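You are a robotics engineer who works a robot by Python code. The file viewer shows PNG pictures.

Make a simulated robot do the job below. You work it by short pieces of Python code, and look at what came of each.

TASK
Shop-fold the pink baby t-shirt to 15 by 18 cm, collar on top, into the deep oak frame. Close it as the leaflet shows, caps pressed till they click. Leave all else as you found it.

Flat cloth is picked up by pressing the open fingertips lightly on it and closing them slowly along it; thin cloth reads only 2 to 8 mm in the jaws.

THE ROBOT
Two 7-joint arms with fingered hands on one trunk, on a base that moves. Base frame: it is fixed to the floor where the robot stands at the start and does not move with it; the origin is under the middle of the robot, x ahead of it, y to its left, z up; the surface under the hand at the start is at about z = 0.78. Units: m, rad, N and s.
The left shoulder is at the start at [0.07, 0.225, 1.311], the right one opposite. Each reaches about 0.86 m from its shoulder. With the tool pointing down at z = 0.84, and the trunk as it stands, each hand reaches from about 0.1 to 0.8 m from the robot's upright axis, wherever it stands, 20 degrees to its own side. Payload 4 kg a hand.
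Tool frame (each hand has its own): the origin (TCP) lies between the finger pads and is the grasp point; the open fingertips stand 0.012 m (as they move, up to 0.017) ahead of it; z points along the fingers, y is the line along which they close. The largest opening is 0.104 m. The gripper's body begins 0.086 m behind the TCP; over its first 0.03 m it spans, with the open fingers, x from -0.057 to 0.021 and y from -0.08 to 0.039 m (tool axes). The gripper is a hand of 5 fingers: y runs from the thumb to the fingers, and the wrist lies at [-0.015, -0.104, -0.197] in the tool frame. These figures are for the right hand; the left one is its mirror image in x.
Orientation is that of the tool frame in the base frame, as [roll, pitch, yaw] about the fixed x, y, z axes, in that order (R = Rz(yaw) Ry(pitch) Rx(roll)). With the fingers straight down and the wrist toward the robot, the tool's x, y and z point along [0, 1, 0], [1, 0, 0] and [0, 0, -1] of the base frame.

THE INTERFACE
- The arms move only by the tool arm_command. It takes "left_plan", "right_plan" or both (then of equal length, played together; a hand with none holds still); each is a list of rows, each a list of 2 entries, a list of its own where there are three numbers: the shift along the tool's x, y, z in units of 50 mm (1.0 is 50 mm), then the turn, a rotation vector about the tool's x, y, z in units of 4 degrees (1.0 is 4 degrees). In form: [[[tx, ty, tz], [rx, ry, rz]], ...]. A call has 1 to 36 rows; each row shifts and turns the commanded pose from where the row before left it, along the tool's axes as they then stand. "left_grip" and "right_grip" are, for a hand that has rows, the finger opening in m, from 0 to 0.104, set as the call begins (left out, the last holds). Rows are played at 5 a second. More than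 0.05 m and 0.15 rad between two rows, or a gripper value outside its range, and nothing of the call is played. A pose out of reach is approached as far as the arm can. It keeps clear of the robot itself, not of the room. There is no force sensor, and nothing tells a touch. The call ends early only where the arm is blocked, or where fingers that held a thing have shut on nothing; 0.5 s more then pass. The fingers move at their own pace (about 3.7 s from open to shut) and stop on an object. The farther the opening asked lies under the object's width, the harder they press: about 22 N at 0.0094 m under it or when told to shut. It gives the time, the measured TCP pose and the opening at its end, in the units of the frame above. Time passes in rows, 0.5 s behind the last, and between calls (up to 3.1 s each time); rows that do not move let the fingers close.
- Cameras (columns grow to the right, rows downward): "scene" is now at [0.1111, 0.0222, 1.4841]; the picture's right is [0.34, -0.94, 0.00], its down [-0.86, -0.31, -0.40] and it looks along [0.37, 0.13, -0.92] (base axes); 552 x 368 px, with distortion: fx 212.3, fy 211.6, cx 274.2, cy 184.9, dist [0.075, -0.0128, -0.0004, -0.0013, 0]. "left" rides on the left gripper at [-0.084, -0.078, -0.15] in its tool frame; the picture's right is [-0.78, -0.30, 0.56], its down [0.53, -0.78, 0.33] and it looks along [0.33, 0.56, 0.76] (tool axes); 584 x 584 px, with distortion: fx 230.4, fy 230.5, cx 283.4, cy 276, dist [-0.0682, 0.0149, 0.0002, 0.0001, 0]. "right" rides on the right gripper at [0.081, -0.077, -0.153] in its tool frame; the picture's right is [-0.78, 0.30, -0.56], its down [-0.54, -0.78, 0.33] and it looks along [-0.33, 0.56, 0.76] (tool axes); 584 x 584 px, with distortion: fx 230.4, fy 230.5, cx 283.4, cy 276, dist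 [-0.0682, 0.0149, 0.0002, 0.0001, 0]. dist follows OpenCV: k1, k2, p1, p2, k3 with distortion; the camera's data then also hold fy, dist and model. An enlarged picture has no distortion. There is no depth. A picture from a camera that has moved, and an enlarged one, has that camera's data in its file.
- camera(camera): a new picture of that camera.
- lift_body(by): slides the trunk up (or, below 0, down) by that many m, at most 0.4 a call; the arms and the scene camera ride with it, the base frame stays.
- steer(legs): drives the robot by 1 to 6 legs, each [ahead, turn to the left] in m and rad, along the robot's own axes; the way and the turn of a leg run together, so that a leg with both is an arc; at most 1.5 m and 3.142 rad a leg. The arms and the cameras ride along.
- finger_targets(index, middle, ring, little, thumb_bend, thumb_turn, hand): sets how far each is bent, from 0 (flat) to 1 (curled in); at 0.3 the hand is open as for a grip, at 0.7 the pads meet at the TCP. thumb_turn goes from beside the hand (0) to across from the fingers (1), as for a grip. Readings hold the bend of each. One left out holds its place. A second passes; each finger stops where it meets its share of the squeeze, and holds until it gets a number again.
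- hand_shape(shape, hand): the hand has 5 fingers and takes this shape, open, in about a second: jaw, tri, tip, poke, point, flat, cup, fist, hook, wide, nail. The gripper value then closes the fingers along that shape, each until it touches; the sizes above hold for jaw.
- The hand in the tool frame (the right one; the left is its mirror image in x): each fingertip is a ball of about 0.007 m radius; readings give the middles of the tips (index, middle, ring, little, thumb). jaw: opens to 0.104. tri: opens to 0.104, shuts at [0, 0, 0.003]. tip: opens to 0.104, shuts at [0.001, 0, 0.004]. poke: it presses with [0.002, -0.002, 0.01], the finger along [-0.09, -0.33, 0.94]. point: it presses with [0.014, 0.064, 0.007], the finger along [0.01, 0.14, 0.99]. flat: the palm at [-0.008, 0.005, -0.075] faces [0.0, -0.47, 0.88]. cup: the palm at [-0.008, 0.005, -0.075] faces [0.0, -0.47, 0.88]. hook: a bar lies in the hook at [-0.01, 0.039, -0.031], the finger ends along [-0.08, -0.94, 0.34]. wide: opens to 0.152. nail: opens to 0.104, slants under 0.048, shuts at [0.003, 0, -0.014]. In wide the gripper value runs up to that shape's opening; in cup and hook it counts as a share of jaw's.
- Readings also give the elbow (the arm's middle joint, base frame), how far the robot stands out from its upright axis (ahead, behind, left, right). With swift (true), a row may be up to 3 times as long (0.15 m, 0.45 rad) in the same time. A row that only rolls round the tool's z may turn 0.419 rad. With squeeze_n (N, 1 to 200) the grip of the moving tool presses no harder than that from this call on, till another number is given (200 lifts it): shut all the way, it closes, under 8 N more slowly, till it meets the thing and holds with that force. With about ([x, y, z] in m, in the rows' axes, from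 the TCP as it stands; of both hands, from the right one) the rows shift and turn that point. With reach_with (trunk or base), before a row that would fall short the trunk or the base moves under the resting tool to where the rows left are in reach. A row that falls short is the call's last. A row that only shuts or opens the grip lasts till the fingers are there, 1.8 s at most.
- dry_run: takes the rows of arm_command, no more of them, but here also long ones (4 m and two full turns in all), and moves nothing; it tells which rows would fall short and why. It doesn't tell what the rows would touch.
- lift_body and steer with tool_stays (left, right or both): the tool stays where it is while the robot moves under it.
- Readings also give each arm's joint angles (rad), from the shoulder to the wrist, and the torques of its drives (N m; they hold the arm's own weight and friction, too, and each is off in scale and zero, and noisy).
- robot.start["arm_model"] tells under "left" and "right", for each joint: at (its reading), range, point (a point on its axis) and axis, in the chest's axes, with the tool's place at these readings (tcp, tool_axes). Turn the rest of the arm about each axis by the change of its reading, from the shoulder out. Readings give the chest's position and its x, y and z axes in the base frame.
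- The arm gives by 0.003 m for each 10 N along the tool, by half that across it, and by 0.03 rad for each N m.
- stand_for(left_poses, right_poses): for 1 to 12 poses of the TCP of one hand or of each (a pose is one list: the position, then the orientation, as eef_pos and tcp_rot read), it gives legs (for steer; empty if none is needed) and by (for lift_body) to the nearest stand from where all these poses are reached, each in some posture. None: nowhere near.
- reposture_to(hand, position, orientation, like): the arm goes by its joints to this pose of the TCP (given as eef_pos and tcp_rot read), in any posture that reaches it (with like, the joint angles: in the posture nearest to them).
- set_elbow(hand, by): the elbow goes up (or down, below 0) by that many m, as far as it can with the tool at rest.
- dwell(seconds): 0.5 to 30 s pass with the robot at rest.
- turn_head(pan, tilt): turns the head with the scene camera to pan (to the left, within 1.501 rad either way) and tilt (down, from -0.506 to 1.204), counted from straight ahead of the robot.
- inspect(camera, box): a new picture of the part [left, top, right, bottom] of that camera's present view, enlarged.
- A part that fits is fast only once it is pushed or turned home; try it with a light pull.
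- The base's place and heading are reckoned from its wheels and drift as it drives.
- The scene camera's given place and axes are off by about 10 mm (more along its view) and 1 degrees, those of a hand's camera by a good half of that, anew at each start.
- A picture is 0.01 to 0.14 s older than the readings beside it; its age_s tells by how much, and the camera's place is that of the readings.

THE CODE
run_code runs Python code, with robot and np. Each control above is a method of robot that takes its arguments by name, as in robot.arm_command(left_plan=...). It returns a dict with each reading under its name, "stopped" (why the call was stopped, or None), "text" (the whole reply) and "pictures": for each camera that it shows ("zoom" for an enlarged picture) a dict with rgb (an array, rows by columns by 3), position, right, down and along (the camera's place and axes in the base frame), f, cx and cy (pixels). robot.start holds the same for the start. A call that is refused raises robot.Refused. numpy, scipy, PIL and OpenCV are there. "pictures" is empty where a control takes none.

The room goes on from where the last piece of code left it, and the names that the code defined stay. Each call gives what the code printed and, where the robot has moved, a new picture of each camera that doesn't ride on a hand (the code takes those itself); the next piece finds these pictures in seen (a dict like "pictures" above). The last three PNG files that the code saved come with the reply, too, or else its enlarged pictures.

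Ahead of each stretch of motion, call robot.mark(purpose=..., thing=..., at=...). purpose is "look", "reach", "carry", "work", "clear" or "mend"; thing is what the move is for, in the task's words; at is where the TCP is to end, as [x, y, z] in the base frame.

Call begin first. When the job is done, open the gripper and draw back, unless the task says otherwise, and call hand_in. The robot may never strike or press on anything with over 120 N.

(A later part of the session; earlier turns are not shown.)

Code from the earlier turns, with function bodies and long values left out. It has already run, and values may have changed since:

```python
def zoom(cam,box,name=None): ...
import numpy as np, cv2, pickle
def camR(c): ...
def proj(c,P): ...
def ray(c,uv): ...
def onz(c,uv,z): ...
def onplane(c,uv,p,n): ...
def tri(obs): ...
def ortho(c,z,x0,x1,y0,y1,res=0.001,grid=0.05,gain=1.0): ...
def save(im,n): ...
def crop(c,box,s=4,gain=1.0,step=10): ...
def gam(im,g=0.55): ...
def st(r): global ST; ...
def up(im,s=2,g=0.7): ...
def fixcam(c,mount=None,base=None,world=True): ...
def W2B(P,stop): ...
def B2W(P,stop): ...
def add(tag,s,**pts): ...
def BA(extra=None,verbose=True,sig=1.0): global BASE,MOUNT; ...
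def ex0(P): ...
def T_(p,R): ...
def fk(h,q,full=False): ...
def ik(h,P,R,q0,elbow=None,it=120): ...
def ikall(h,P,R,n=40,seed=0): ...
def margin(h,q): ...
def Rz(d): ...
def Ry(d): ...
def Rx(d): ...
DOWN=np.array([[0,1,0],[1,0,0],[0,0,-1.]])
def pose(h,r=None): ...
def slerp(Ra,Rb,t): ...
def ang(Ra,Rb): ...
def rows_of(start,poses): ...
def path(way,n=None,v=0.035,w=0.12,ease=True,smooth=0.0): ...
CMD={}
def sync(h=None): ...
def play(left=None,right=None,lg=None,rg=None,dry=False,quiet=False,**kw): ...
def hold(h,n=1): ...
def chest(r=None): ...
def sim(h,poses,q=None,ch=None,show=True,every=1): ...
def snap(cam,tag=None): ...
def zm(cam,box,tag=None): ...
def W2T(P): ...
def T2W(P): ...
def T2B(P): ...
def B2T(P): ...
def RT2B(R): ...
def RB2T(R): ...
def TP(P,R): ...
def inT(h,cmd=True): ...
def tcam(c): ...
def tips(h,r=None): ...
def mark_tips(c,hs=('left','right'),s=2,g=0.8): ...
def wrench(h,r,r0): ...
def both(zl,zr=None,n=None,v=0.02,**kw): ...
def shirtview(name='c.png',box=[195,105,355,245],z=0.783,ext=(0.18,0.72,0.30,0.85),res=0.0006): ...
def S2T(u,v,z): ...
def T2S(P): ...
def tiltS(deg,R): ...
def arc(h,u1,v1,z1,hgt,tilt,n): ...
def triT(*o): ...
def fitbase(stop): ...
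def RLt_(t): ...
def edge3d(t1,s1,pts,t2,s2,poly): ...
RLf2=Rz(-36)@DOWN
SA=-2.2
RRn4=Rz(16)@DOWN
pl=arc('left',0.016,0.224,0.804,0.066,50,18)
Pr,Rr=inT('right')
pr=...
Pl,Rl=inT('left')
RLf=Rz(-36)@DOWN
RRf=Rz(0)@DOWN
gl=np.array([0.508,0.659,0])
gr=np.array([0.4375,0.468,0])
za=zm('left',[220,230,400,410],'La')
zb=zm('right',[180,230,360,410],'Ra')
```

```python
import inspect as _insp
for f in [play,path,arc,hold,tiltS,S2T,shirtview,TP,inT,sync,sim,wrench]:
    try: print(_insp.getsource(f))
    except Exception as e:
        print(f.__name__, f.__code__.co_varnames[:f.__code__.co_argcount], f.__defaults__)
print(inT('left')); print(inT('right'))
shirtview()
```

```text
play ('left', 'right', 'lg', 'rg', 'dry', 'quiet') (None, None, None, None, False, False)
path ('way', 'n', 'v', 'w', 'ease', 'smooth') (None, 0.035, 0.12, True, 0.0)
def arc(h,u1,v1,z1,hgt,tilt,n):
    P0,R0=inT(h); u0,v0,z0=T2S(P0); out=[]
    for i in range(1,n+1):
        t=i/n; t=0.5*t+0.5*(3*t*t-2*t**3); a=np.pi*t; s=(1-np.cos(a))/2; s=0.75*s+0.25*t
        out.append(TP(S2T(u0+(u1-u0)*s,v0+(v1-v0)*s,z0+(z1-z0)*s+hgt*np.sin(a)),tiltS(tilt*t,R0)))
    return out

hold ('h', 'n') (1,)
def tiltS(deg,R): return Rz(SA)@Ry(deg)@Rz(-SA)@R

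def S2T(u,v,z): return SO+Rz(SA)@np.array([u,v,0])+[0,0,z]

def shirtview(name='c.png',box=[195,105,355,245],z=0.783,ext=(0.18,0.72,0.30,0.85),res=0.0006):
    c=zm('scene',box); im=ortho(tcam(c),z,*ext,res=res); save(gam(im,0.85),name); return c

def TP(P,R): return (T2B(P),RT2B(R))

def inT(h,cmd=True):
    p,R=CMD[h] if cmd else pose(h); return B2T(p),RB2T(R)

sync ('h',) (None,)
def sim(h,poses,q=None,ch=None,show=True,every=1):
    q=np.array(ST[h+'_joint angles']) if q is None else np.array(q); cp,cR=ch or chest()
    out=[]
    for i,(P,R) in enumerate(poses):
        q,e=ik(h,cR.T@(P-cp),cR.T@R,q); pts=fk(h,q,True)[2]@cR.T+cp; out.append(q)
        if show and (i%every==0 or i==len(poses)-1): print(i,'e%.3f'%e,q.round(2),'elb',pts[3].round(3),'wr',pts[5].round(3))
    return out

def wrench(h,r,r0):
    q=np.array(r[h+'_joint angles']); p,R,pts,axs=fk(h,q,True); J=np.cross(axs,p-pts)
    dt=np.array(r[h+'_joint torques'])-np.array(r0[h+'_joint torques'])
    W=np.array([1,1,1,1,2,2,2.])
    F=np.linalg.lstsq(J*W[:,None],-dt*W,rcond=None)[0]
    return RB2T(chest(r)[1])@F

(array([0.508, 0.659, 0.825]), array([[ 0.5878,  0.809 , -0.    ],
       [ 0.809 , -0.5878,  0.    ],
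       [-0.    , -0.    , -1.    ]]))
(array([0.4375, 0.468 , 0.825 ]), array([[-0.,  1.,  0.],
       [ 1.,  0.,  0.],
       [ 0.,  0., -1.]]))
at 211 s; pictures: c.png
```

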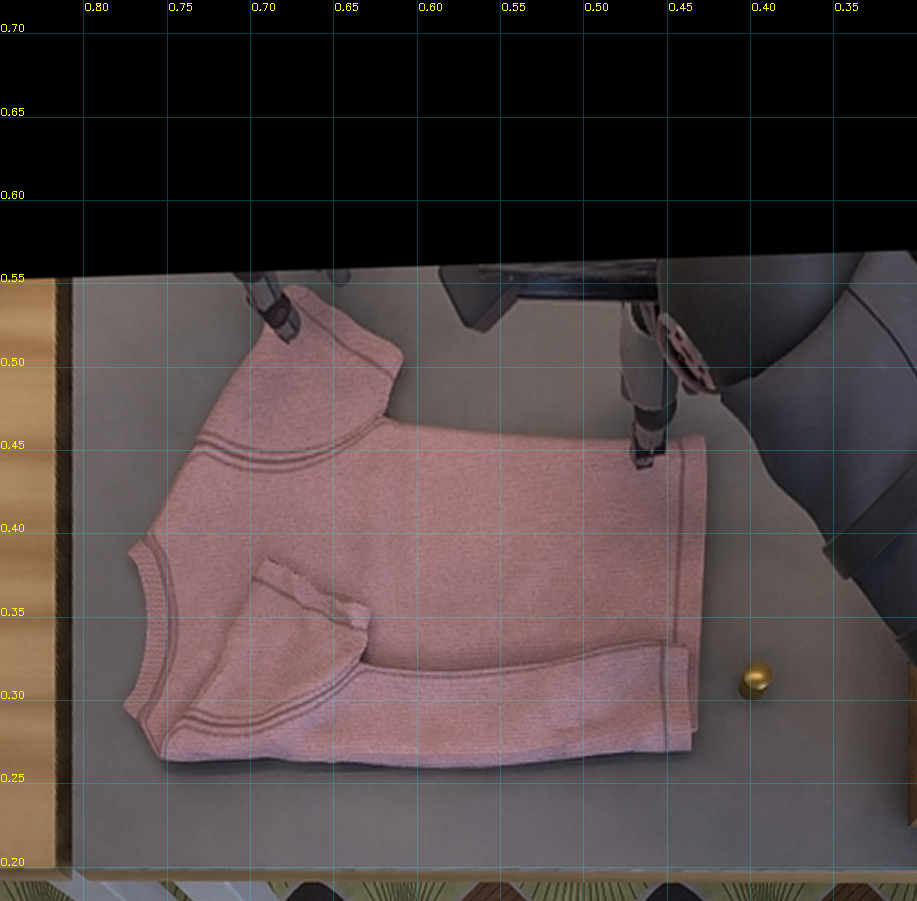

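```python
gl=np.array([0.510,0.6575]); gr=np.array([0.4365,0.468])
robot.mark(purpose='reach',thing='far side of the pink t-shirt',at=list(T2B(np.r_[gl,0.793])))
r0=play(left=path([CMD['left'],TP(np.r_[gl,0.7975],RLf)],n=4),right=path([CMD['right'],TP(np.r_[gr,0.7975],RRf)],n=4))
r1=play(left=path([CMD['left'],TP(np.r_[gl,0.7932],RLf)],n=2),right=path([CMD['right'],TP(np.r_[gr,0.7932],RRf)],n=2))
for h in ['left','right']:
    print(h,wrench(h,r1,r0).round(1),inT(h,False)[0].round(4),np.round(B2T(np.array(tips(h))) if False else [B2T(t) for t in tips(h)],4))
a=snap('left','ff_l0'); b=snap('right','ff_r0')
save(np.hstack([a['rgb'],b['rgb']]),'a.png')
```

```text
left at [0.4642 0.6989 0.798 ] err [ 0.0826 -1.6118  0.5   ] rot [-0.05 -0.08 -0.25] grip 0.0246
right at [0.4072 0.5067 0.7963] err [ 0.625   1.1276 -1.2   ] rot [ 0.01 -0.09 -0.16] grip 0.0218
left at [0.4638 0.6989 0.7944] err [-0.3174 -1.6118  1.2   ] rot [-0.11 -0.18 -0.25] grip 0.0246
right at [0.4075 0.5068 0.7936] err [0.925  1.2276 0.4   ] rot [ 0.02 -0.21 -0.04] grip 0.0216
left [ 1.  -0.9  0.4] [0.5096 0.6559 0.7944] [[0.5229 0.6391 0.7908]
 [0.5313 0.6536 0.7909]
 [0.5414 0.6659 0.7951]
 [0.5531 0.6778 0.8066]
 [0.4921 0.668  0.7913]]
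right [0.1 0.2 1.6] [0.4375 0.4691 0.7936] [[0.4559 0.4745 0.7897]
 [0.4553 0.4579 0.7901]
 [0.4555 0.4415 0.7935]
 [0.4581 0.4259 0.806 ]
 [0.4182 0.4697 0.79  ]]
at 213 s; pictures: scene, a.png
```

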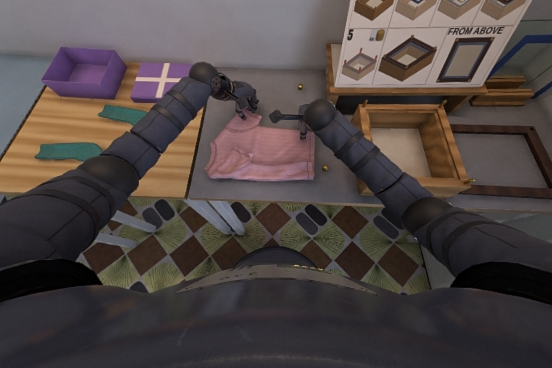

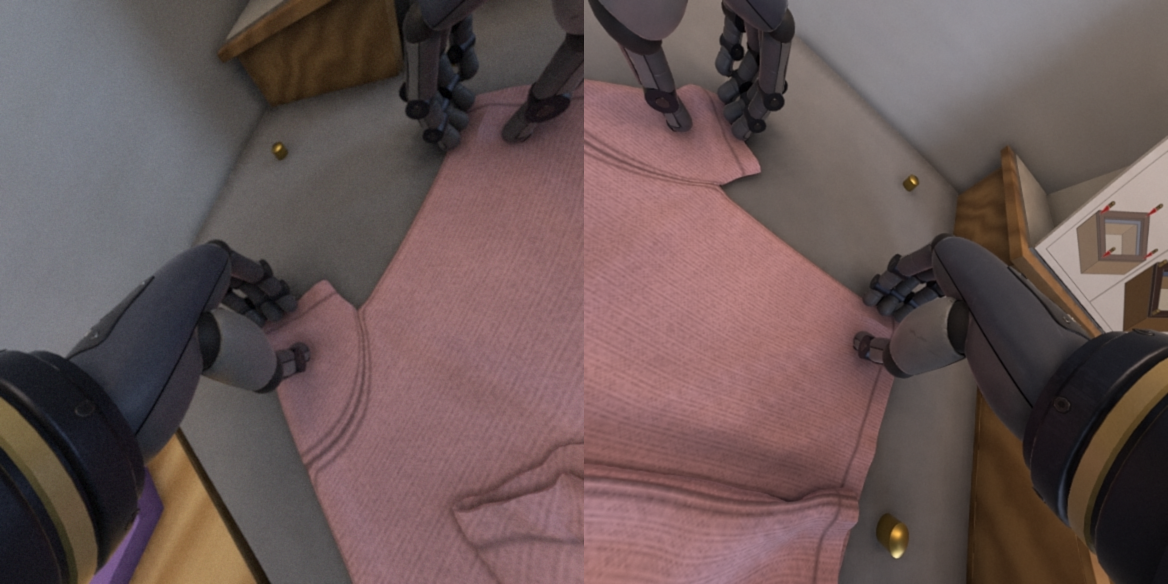

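```python
r2=play(left=path([CMD['left'],TP(np.r_[gl,0.7922],RLf)],n=1),right=path([CMD['right'],TP(np.r_[gr,0.7930],RRf)],n=1))
for h in ['left','right']: print(h,wrench(h,r2,r0).round(1),inT(h,False)[0].round(4))
robot.mark(purpose='work',thing='pinch the far side of the t-shirt',at=list(T2B(np.r_[gl,0.803])))
r3=play(left=hold('left',7),right=hold('right',7),lg=0,rg=0,squeeze_n=10)
r4=play(left=path([CMD['left'],TP(np.r_[gl,0.804],RLf)],n=2),right=path([CMD['right'],TP(np.r_[gr,0.804],RRf)],n=2))
a=snap('left','ff_l1'); b=snap('right','ff_r1')
save(np.hstack([a['rgb'],b['rgb']]),'a.png')
```

```text
left at [0.4639 0.6989 0.794 ] err [-0.2174 -1.6118  1.8   ] rot [-0.11 -0.18 -0.25] grip 0.0246
right at [0.4077 0.5069 0.7933] err [1.125  1.3276 0.3   ] rot [ 0.02 -0.21 -0.04] grip 0.0224
left [ 0.6 -0.2  1.5] [0.5096 0.6559 0.794 ]
right [ 0.1 -0.2  2.6] [0.4377 0.4692 0.7933]
left at [0.4634 0.6987 0.7945] err [-0.7174 -1.8118  2.3   ] rot [-0.11 -0.18 -0.25] grip 0.0
right at [0.4069 0.5067 0.7942] err [0.325  1.1276 1.2   ] rot [ 0.14 -0.31 -0.04] grip 0.0
left at [0.4637 0.6991 0.8045] err [-0.4174 -1.4118  0.5   ] rot [-0.05 -0.08 -0.25] grip 0.0
right at [0.4073 0.5068 0.8034] err [ 0.725   1.2276 -0.6   ] rot [ 0.02 -0.21 -0.04] grip 0.0
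at 218 s; pictures: scene, a.png
```

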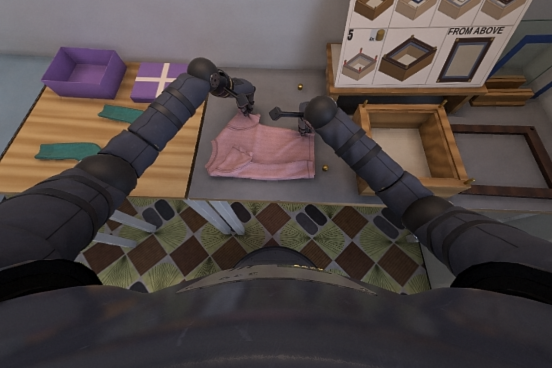

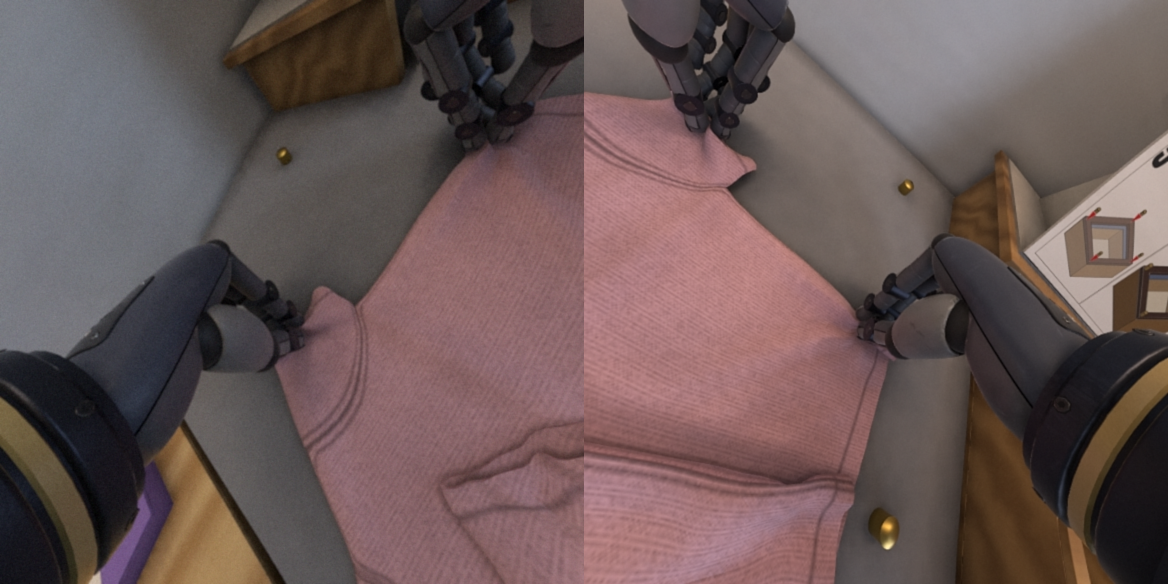

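```python
ul,vl,_=T2S(inT('left')[0]); ur,vr,_=T2S(inT('right')[0]); print(ul,vl,ur,vr)
# fold line in shirt frame
print('near fold u:',[T2S(np.array([x,y,0]))[0].round(4) for x,y in [(0.267,0.44),(0.257,0.58),(0.262,0.70),(0.263,0.75)]])
print('collar u:',[T2S(np.array([x,y,0]))[0].round(4) for x,y in [(0.297,0.776),(0.388,0.773)]])
uF=0.069
AL=arc('left',2*uF-(ul-0.012),vl,0.807,0.05,-30,14); AR=arc('right',2*(uF+0.006)-ur,vr,0.803,0.008,-32,14)
print(B2T(AL[-1][0]),B2T(AR[-1][0]))
sim('left',AL,every=4); sim('right',AR,every=4)
play(left=AL,right=AR,dry=True)
print(T2B(np.array([0.236,0.29,0.885])))
```

```text
0.1663681106589728 0.22805460257526844 0.10019677612487723 0.03587277594752301
near fold u: [np.float64(-0.0681), np.float64(-0.0835), np.float64(-0.0831), np.float64(-0.084)]
collar u: [np.float64(-0.051), np.float64(0.04)]
[0.3274 0.6645 0.807 ] [0.3861 0.4699 0.803 ]
0 e0.000 [ 0.73  0.36 -0.77  1.28  0.78 -0.99 -0.13] elb [0.09  0.888 0.996] wr [0.376 0.767 1.006]
4 e0.000 [ 0.58  0.49 -0.74  1.66  0.62 -0.99  0.04] elb [0.041 0.924 0.981] wr [0.303 0.764 1.028]
8 e0.000 [ 0.26  0.63 -0.7   2.04  0.29 -0.88  0.21] elb [-0.053  0.954  0.959] wr [0.184 0.759 1.007]
12 e0.000 [-0.03  0.62 -0.64  2.08 -0.05 -0.64  0.28] elb [-0.13   0.944  0.945] wr [0.118 0.756 0.949]
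13 e0.000 [-0.06  0.61 -0.63  2.06 -0.1  -0.59  0.29] elb [-0.139  0.939  0.942] wr [0.112 0.755 0.939]
0 e0.000 [ 0.48  0.3  -0.77  1.67  0.07 -1.34  0.82] elb [0.102 0.247 0.945] wr [0.298 0.482 1.   ]
4 e0.000 [ 0.39  0.34 -0.81  1.79 -0.12 -1.27  0.92] elb [0.076 0.232 0.934] wr [0.257 0.48  0.986]
8 e0.000 [ 0.26  0.38 -0.87  1.88 -0.42 -1.16  1.06] elb [0.036 0.216 0.922] wr [0.201 0.477 0.955]
12 e0.000 [ 0.16  0.4  -0.9   1.86 -0.7  -1.07  1.22] elb [0.008 0.21  0.916] wr [0.168 0.476 0.921]
13 e0.000 [ 0.15  0.4  -0.91  1.86 -0.74 -1.05  1.25] elb [0.005 0.209 0.916] wr [0.165 0.476 0.915]
every row is in reach
left fingertips at the last pose, as now bent (base frame): [[0.284, 0.684, 0.803], [0.292, 0.699, 0.808], [0.293, 0.714, 0.815], [0.296, 0.725, 0.831], [0.277, 0.696, 0.8]]
right fingertips at the last pose, as now bent (base frame): [[0.361, 0.511, 0.801], [0.361, 0.493, 0.8], [0.359, 0.476, 0.803], [0.355, 0.461, 0.815], [0.351, 0.504, 0.794]]
[0.2215 0.3116 0.885 ]
at 218 s; pictures: scene
```

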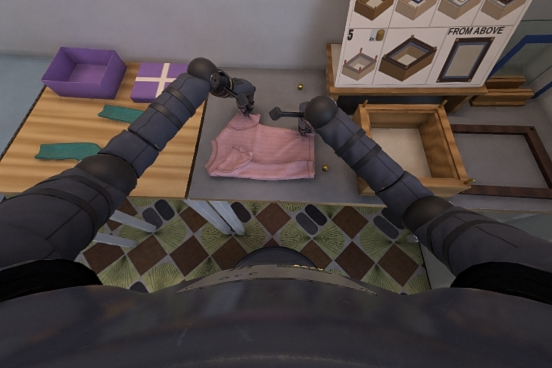

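```python
AR=arc('right',0.054,vr,0.8035,0.008,-32,14)
robot.mark(purpose='work',thing='fold the far side of the t-shirt in',at=list(AL[-1][0]))
r=play(left=AL,right=AR)
a=snap('left','ff_l2'); b=snap('right','ff_r2')
save(np.hstack([a['rgb'],b['rgb']]),'a.png')
shirtview(box=[185,70,365,225])
```

```text
left at [0.281  0.6909 0.8081] err [-0.5627 -1.4694  1.1   ] rot [-0.15  0.06 -0.  ] grip 0.0
right at [0.3609 0.5044 0.8033] err [ 0.4759  0.886  -0.2   ] rot [ 0.08 -0.02  0.12] grip 0.0
at 221 s; pictures: scene, a.png, c.png
```

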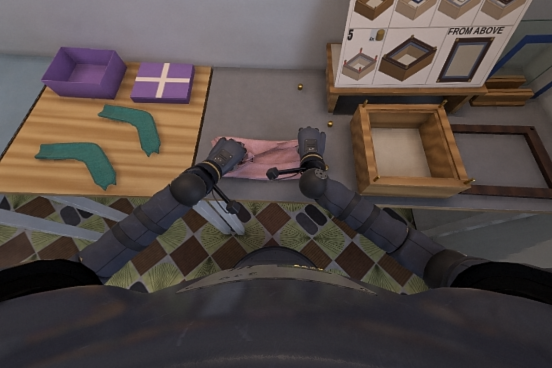

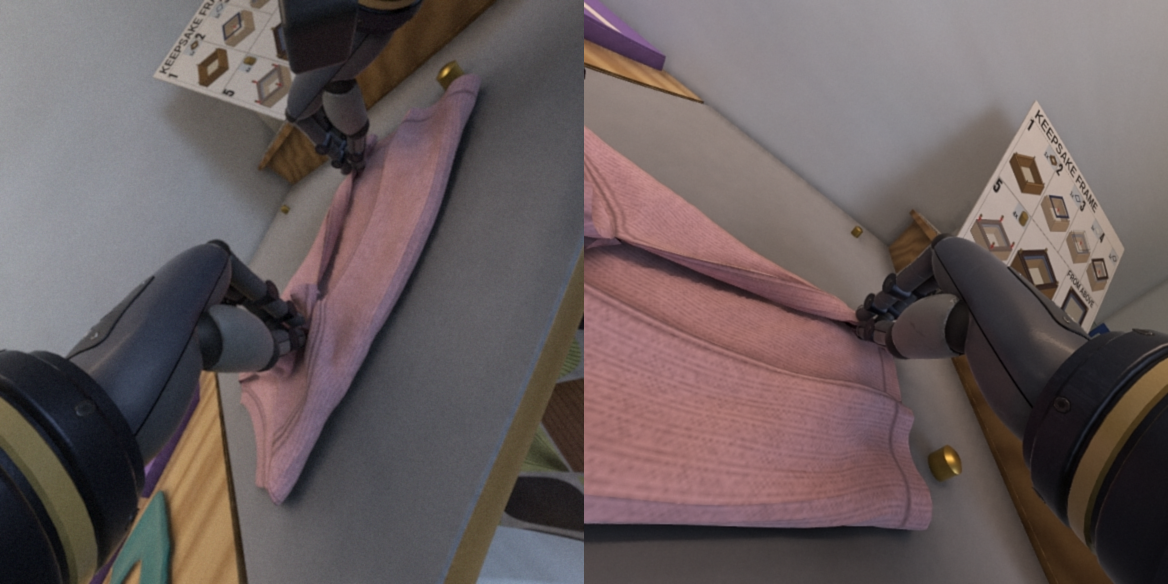

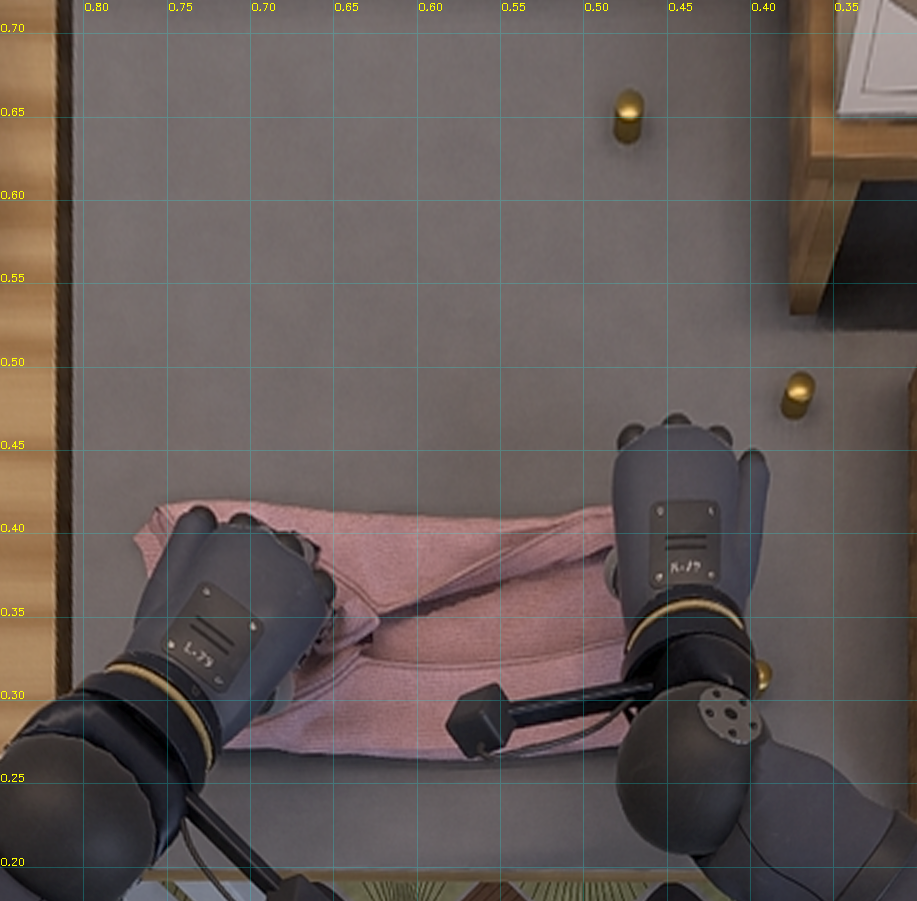

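```python
a=zm('left',[280,80,440,240]); b=zm('right',[200,230,380,410])
import cv2
A=cv2.resize(a['rgb'],(700,700)); B=cv2.resize(b['rgb'],(700,700))
save(gam(np.hstack([A,B]),0.8),'a.png')
```

```text
at 221 s; pictures: a.png
```

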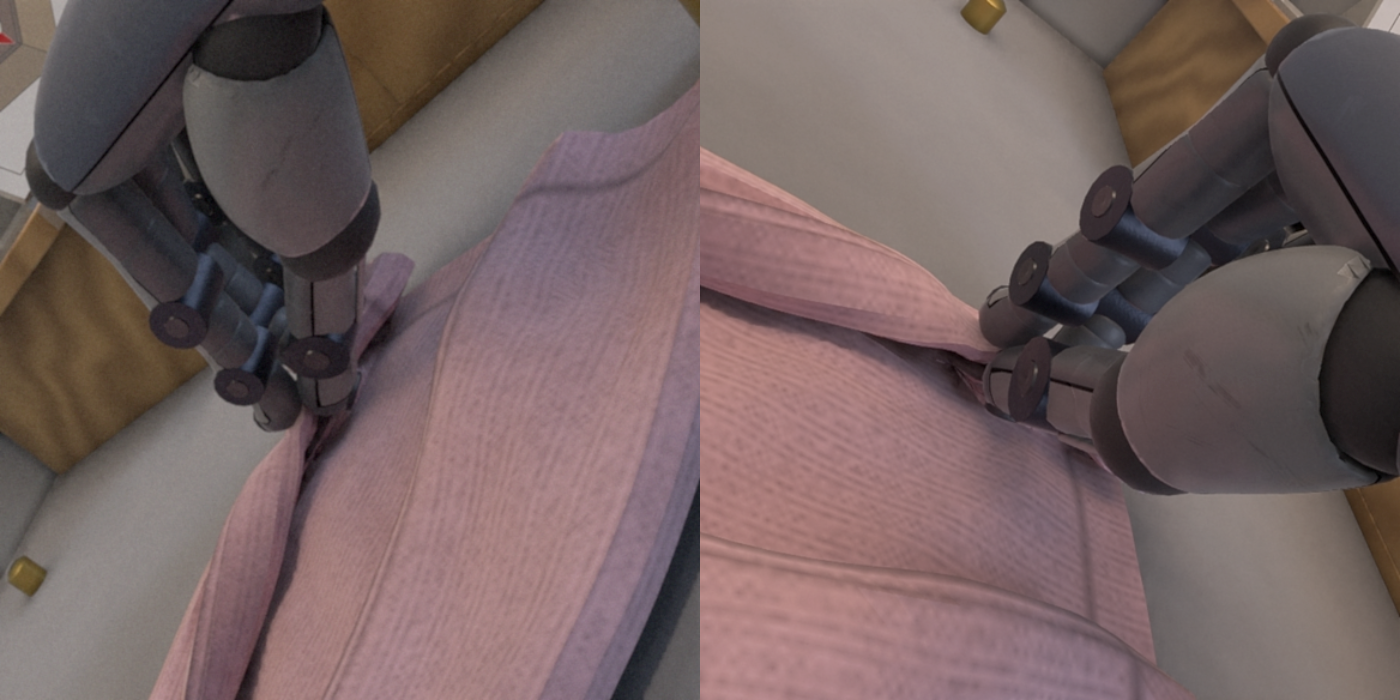

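```python
P0,R0=inT('right')
robot.mark(purpose='work',thing='lay the far hem flap down',at=list(T2B(np.array([0.384,0.47,0.803]))))
r=play(right=path([CMD['right'],TP(np.array([0.381,P0[1],0.8035]),R0)],n=2))
r=play(right=path([CMD['right'],TP(np.array([0.384,P0[1],0.803]),tiltS(-4,RRf))],n=5),rg=0.028)
a=zm('left',[280,80,440,240]); b=zm('right',[200,230,380,410])
A=cv2.resize(a['rgb'],(700,700)); B=cv2.resize(b['rgb'],(700,700))
save(gam(np.hstack([A,B]),0.8),'a.png')
shirtview(box=[185,70,365,225])
```

```text
right at [0.3524 0.5031 0.8028] err [ 1.281   0.3599 -0.7   ] rot [ 0.08 -0.02  0.12] grip 0.0
Traceback (most recent call last):
  File "code92", line 5, in <module>
    r=play(right=path([CMD['right'],TP(np.array([0.384,P0[1],0.803]),tiltS(-4,RRf))],n=5),rg=0.028)
Refused: row 3 steps farther than a row can; nothing moved
at 222 s; pictures: scene
```

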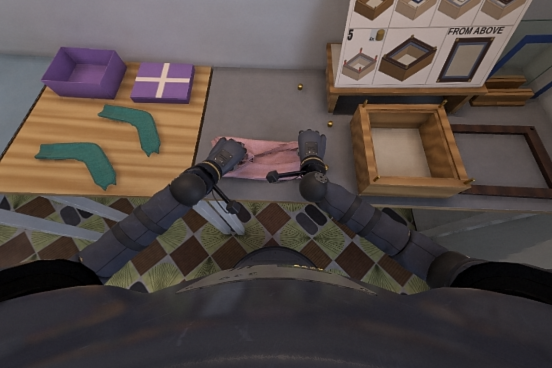

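```python
print(inT('right')[0])
r=play(right=path([CMD['right'],TP(np.array([0.384,P0[1],0.803]),tiltS(-4,RRf))],n=6),rg=0.028)
a=zm('left',[280,80,440,240]); b=zm('right',[200,230,380,410])
A=cv2.resize(a['rgb'],(700,700)); B=cv2.resize(b['rgb'],(700,700))
save(gam(np.hstack([A,B]),0.8),'a.png')
shirtview(box=[185,70,365,225])
```

```text
[0.381  0.4698 0.8035]
right at [0.3549 0.504  0.803 ] err [0.7913 1.0112 0.    ] rot [-0.01 -0.11  0.02] grip 0.0286
at 223 s; pictures: scene, a.png, c.png
```

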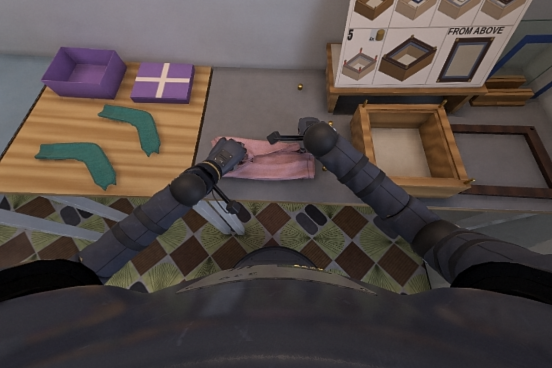

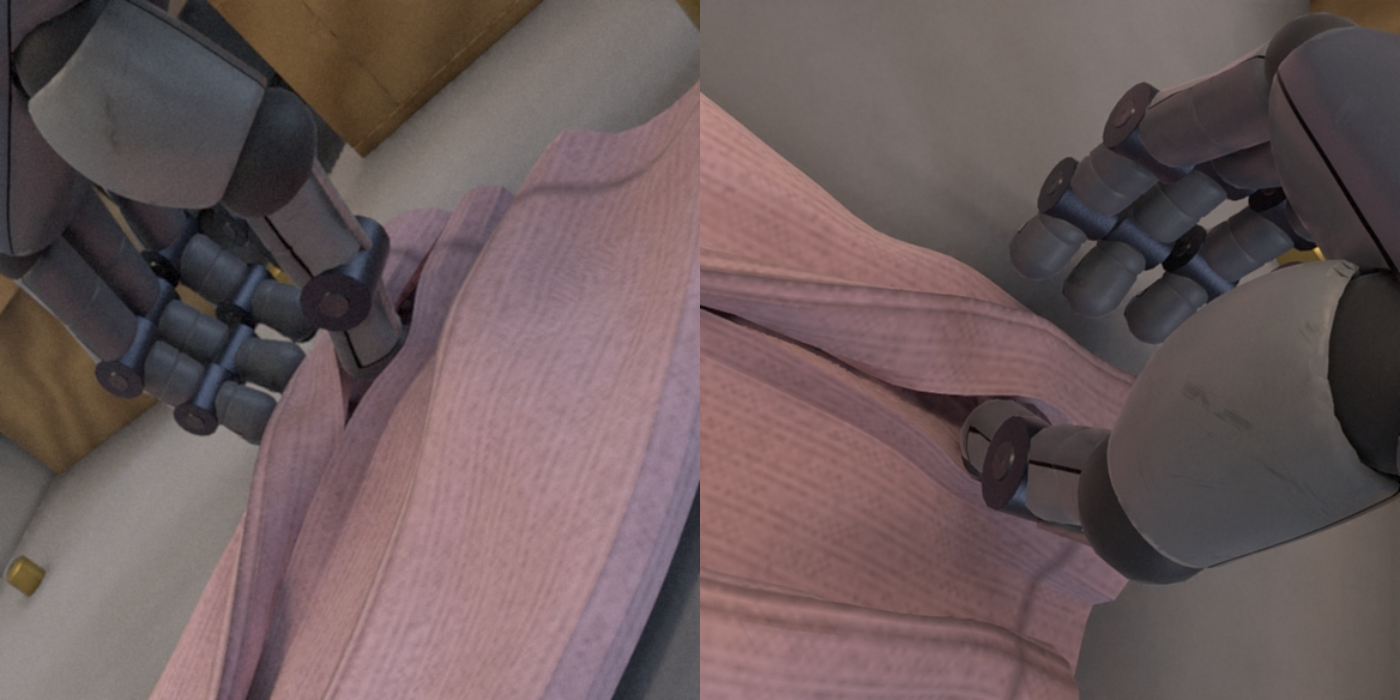

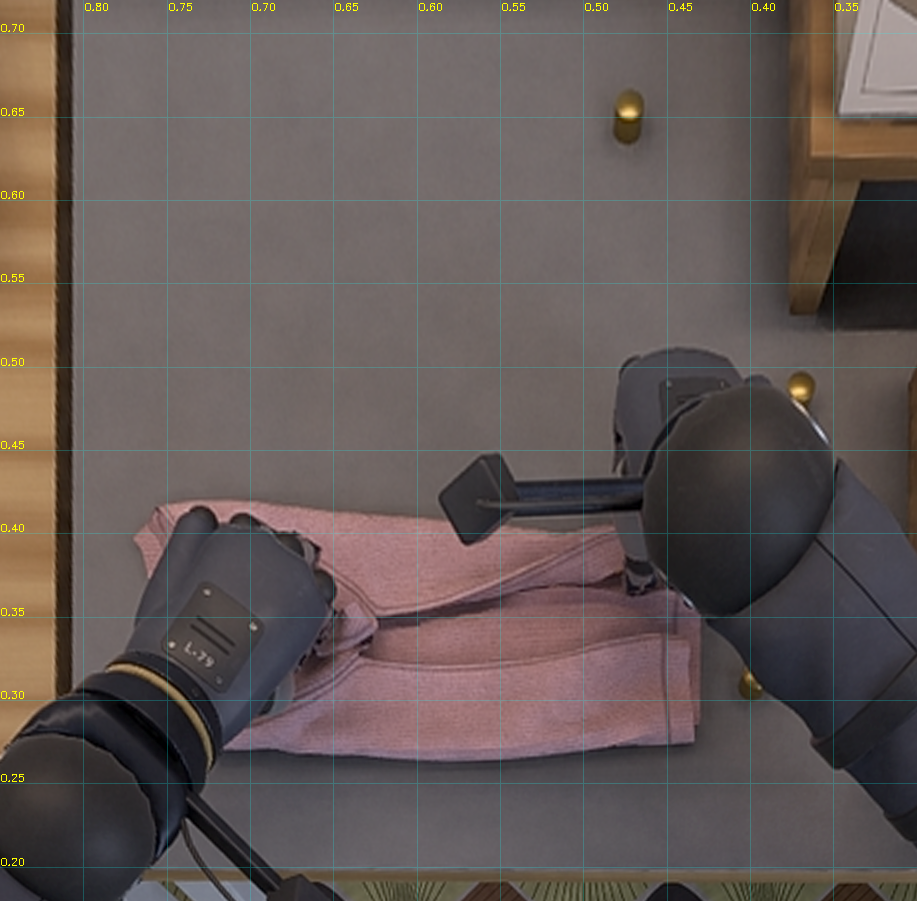

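```python
R1=inT('right')[1]
robot.mark(purpose='work',thing='brush the far hem flap flat',at=list(T2B(np.array([0.35,0.47,0.83]))))
r=play(right=path([CMD['right'],TP(np.array([0.374,P0[1],0.8055]),R1),TP(np.array([0.356,P0[1],0.8055]),RRf),TP(np.array([0.346,P0[1],0.83]),RRf)],n=7))
a=zm('left',[280,80,440,240]); b=snap('right')
A=cv2.resize(a['rgb'],(700,700)); B=cv2.resize(b['rgb'],(700,700))
save(gam(np.hstack([A,B]),0.8),'a.png')
shirtview(box=[185,70,365,225])
```

```text
right at [0.3168 0.5005 0.8296] err [ 0.5606  0.6605 -0.4   ] rot [0.11 0.1  0.07] grip 0.0286
at 225 s; pictures: scene, a.png, c.png
```

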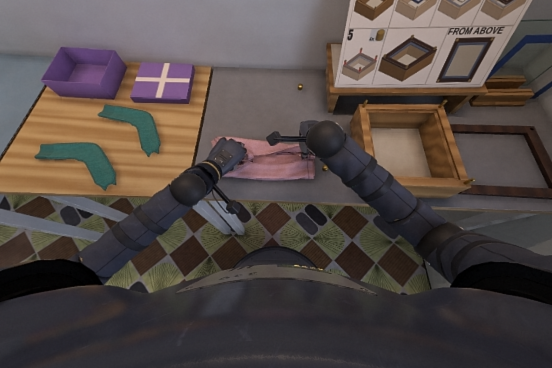

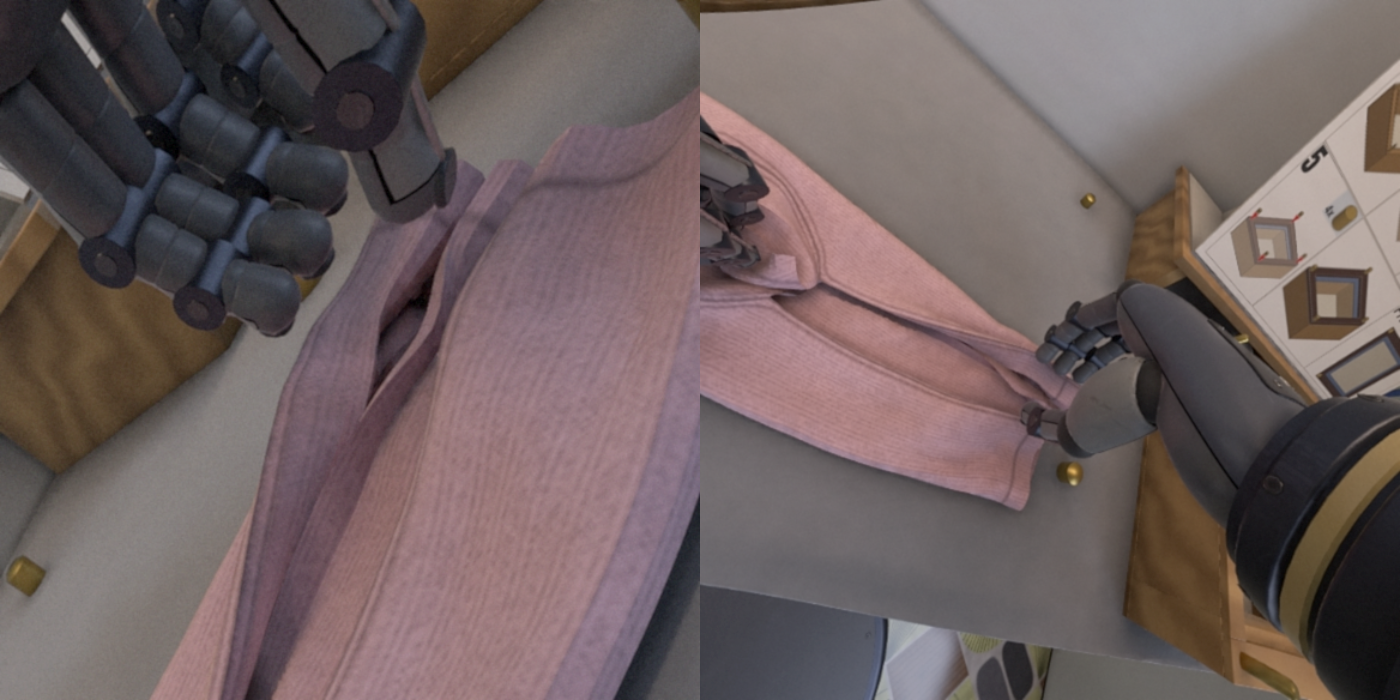

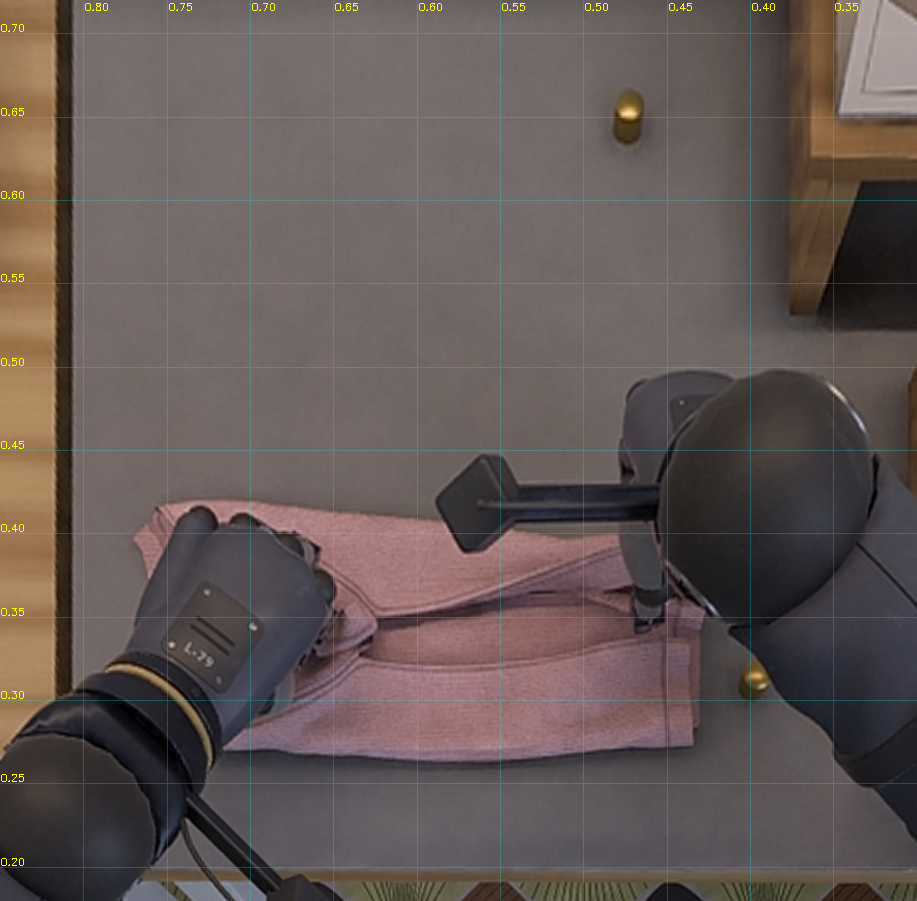

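```python
a=zm('right',[150,230,370,450],'hemR'); b=zm('left',[300,40,500,240],'hemL')
save(gam(a['rgb'],0.8),'a.png'); 
im=ortho(tcam(a),0.789,0.24,0.46,0.40,0.62,res=0.0003); save(gam(im,0.8),'b.png')
print(a['rgb'].shape)
```

```text
(584, 584, 3)
at 225 s; pictures: a.png, b.png
```

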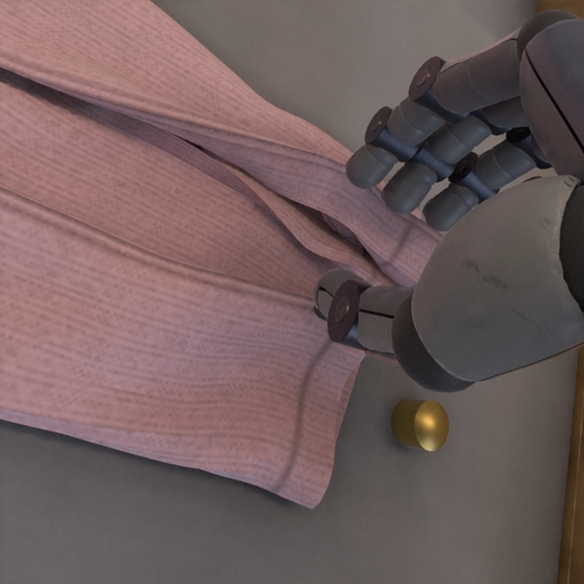

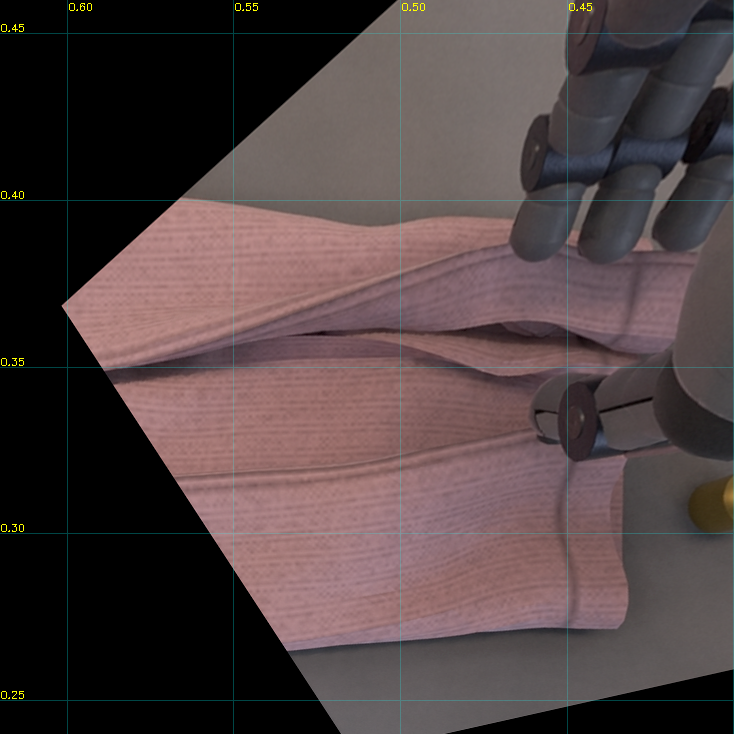

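```python
Pl,Rl=inT('left'); d=-RLf[:,1]
robot.mark(purpose='clear',thing='let go of the far sleeve',at=list(T2B(np.array([0.40,0.775,0.86]))))
RL2=Rz(-85)@DOWN
p1=path([CMD['left'],TP(Pl+[0,0,0.001],tiltS(-6,RLf))],n=6)
p2=path([p1[-1],TP(Pl+0.026*d+[0,0,0.001],RLf),TP(Pl+0.034*d+[0,0,0.03],RLf)],n=6)
r=play(left=p1+p2,lg=0.028)
a=snap('left'); b=snap('right')
save(gam(np.hstack([a['rgb'],b['rgb']]),0.8),'a.png')
```

```text
left at [0.2527 0.7089 0.8377] err [ 0.2055 -1.1058  0.7   ] rot [-0.05 -0.08  0.03] grip 0.028
at 228 s; pictures: scene, a.png
```

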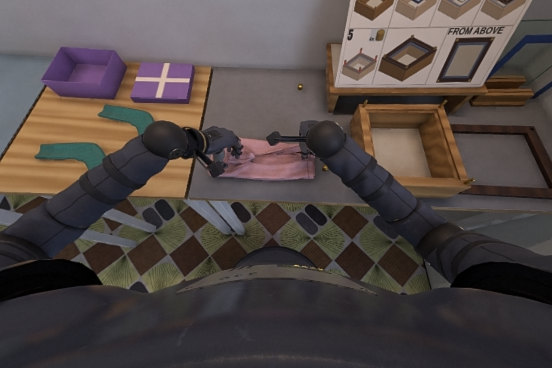

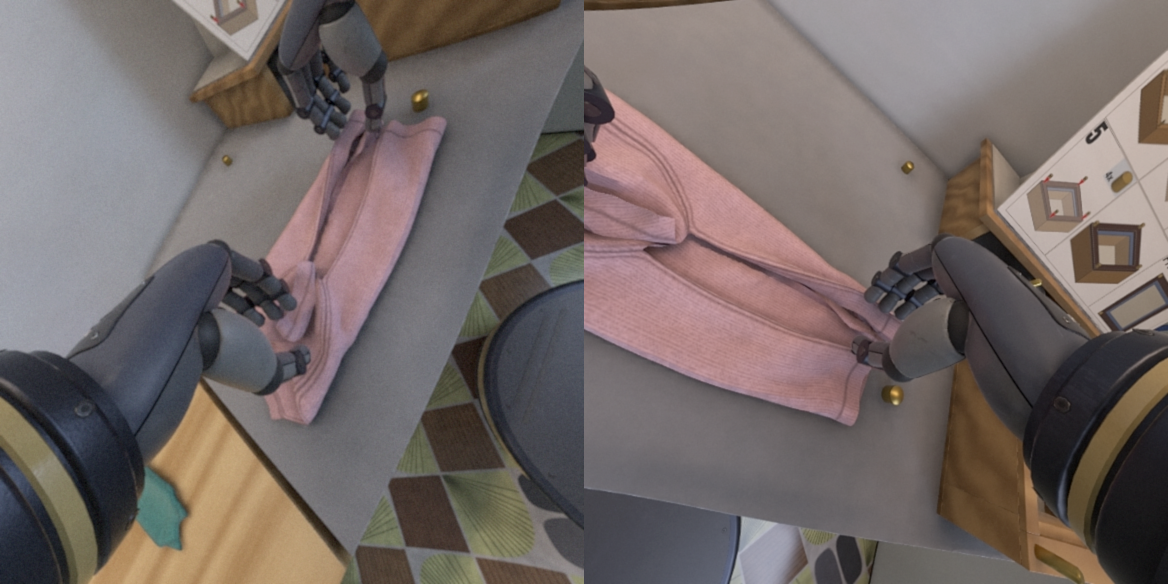

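```python
robot.mark(purpose='reach',thing='far shoulder of the t-shirt',at=list(T2B(np.array([0.405,0.785,0.85]))))
p=path([CMD['left'],TP(np.array([0.36,0.745,0.86]),Rz(-62)@DOWN),TP(np.array([0.405,0.785,0.85]),RL2)],n=11)
sim('left',p,every=4)
r=play(left=p)
a=snap('left','sh_l'); b=snap('right','sh_r')
save(gam(np.hstack([a['rgb'],b['rgb']]),0.8),'a.png')
shirtview(box=[185,110,335,210],ext=(0.18,0.50,0.36,0.85),res=0.0004)
```

```text
0 e0.000 [ 0.31  0.76 -0.7   2.12  0.67 -1.14  0.2 ] elb [-0.053  0.988  0.989] wr [0.178 0.786 1.036]
4 e0.000 [ 0.52  0.85 -0.71  1.85  1.22 -1.09 -0.42] elb [-0.018  1.013  1.03 ] wr [0.251 0.86  1.054]
8 e0.000 [ 0.71  0.76 -0.74  1.47  1.53 -1.29 -1.06] elb [0.03  0.997 1.041] wr [0.329 0.915 1.049]
10 e0.000 [ 0.75  0.73 -0.75  1.37  1.56 -1.35 -1.19] elb [0.043 0.99  1.043] wr [0.346 0.924 1.047]
left at [0.3489 0.8176 0.8503] err [-0.0121 -1.2713  0.3   ] rot [ 0.07  0.13 -0.13] grip 0.028
at 231 s; pictures: scene, a.png, c.png
```

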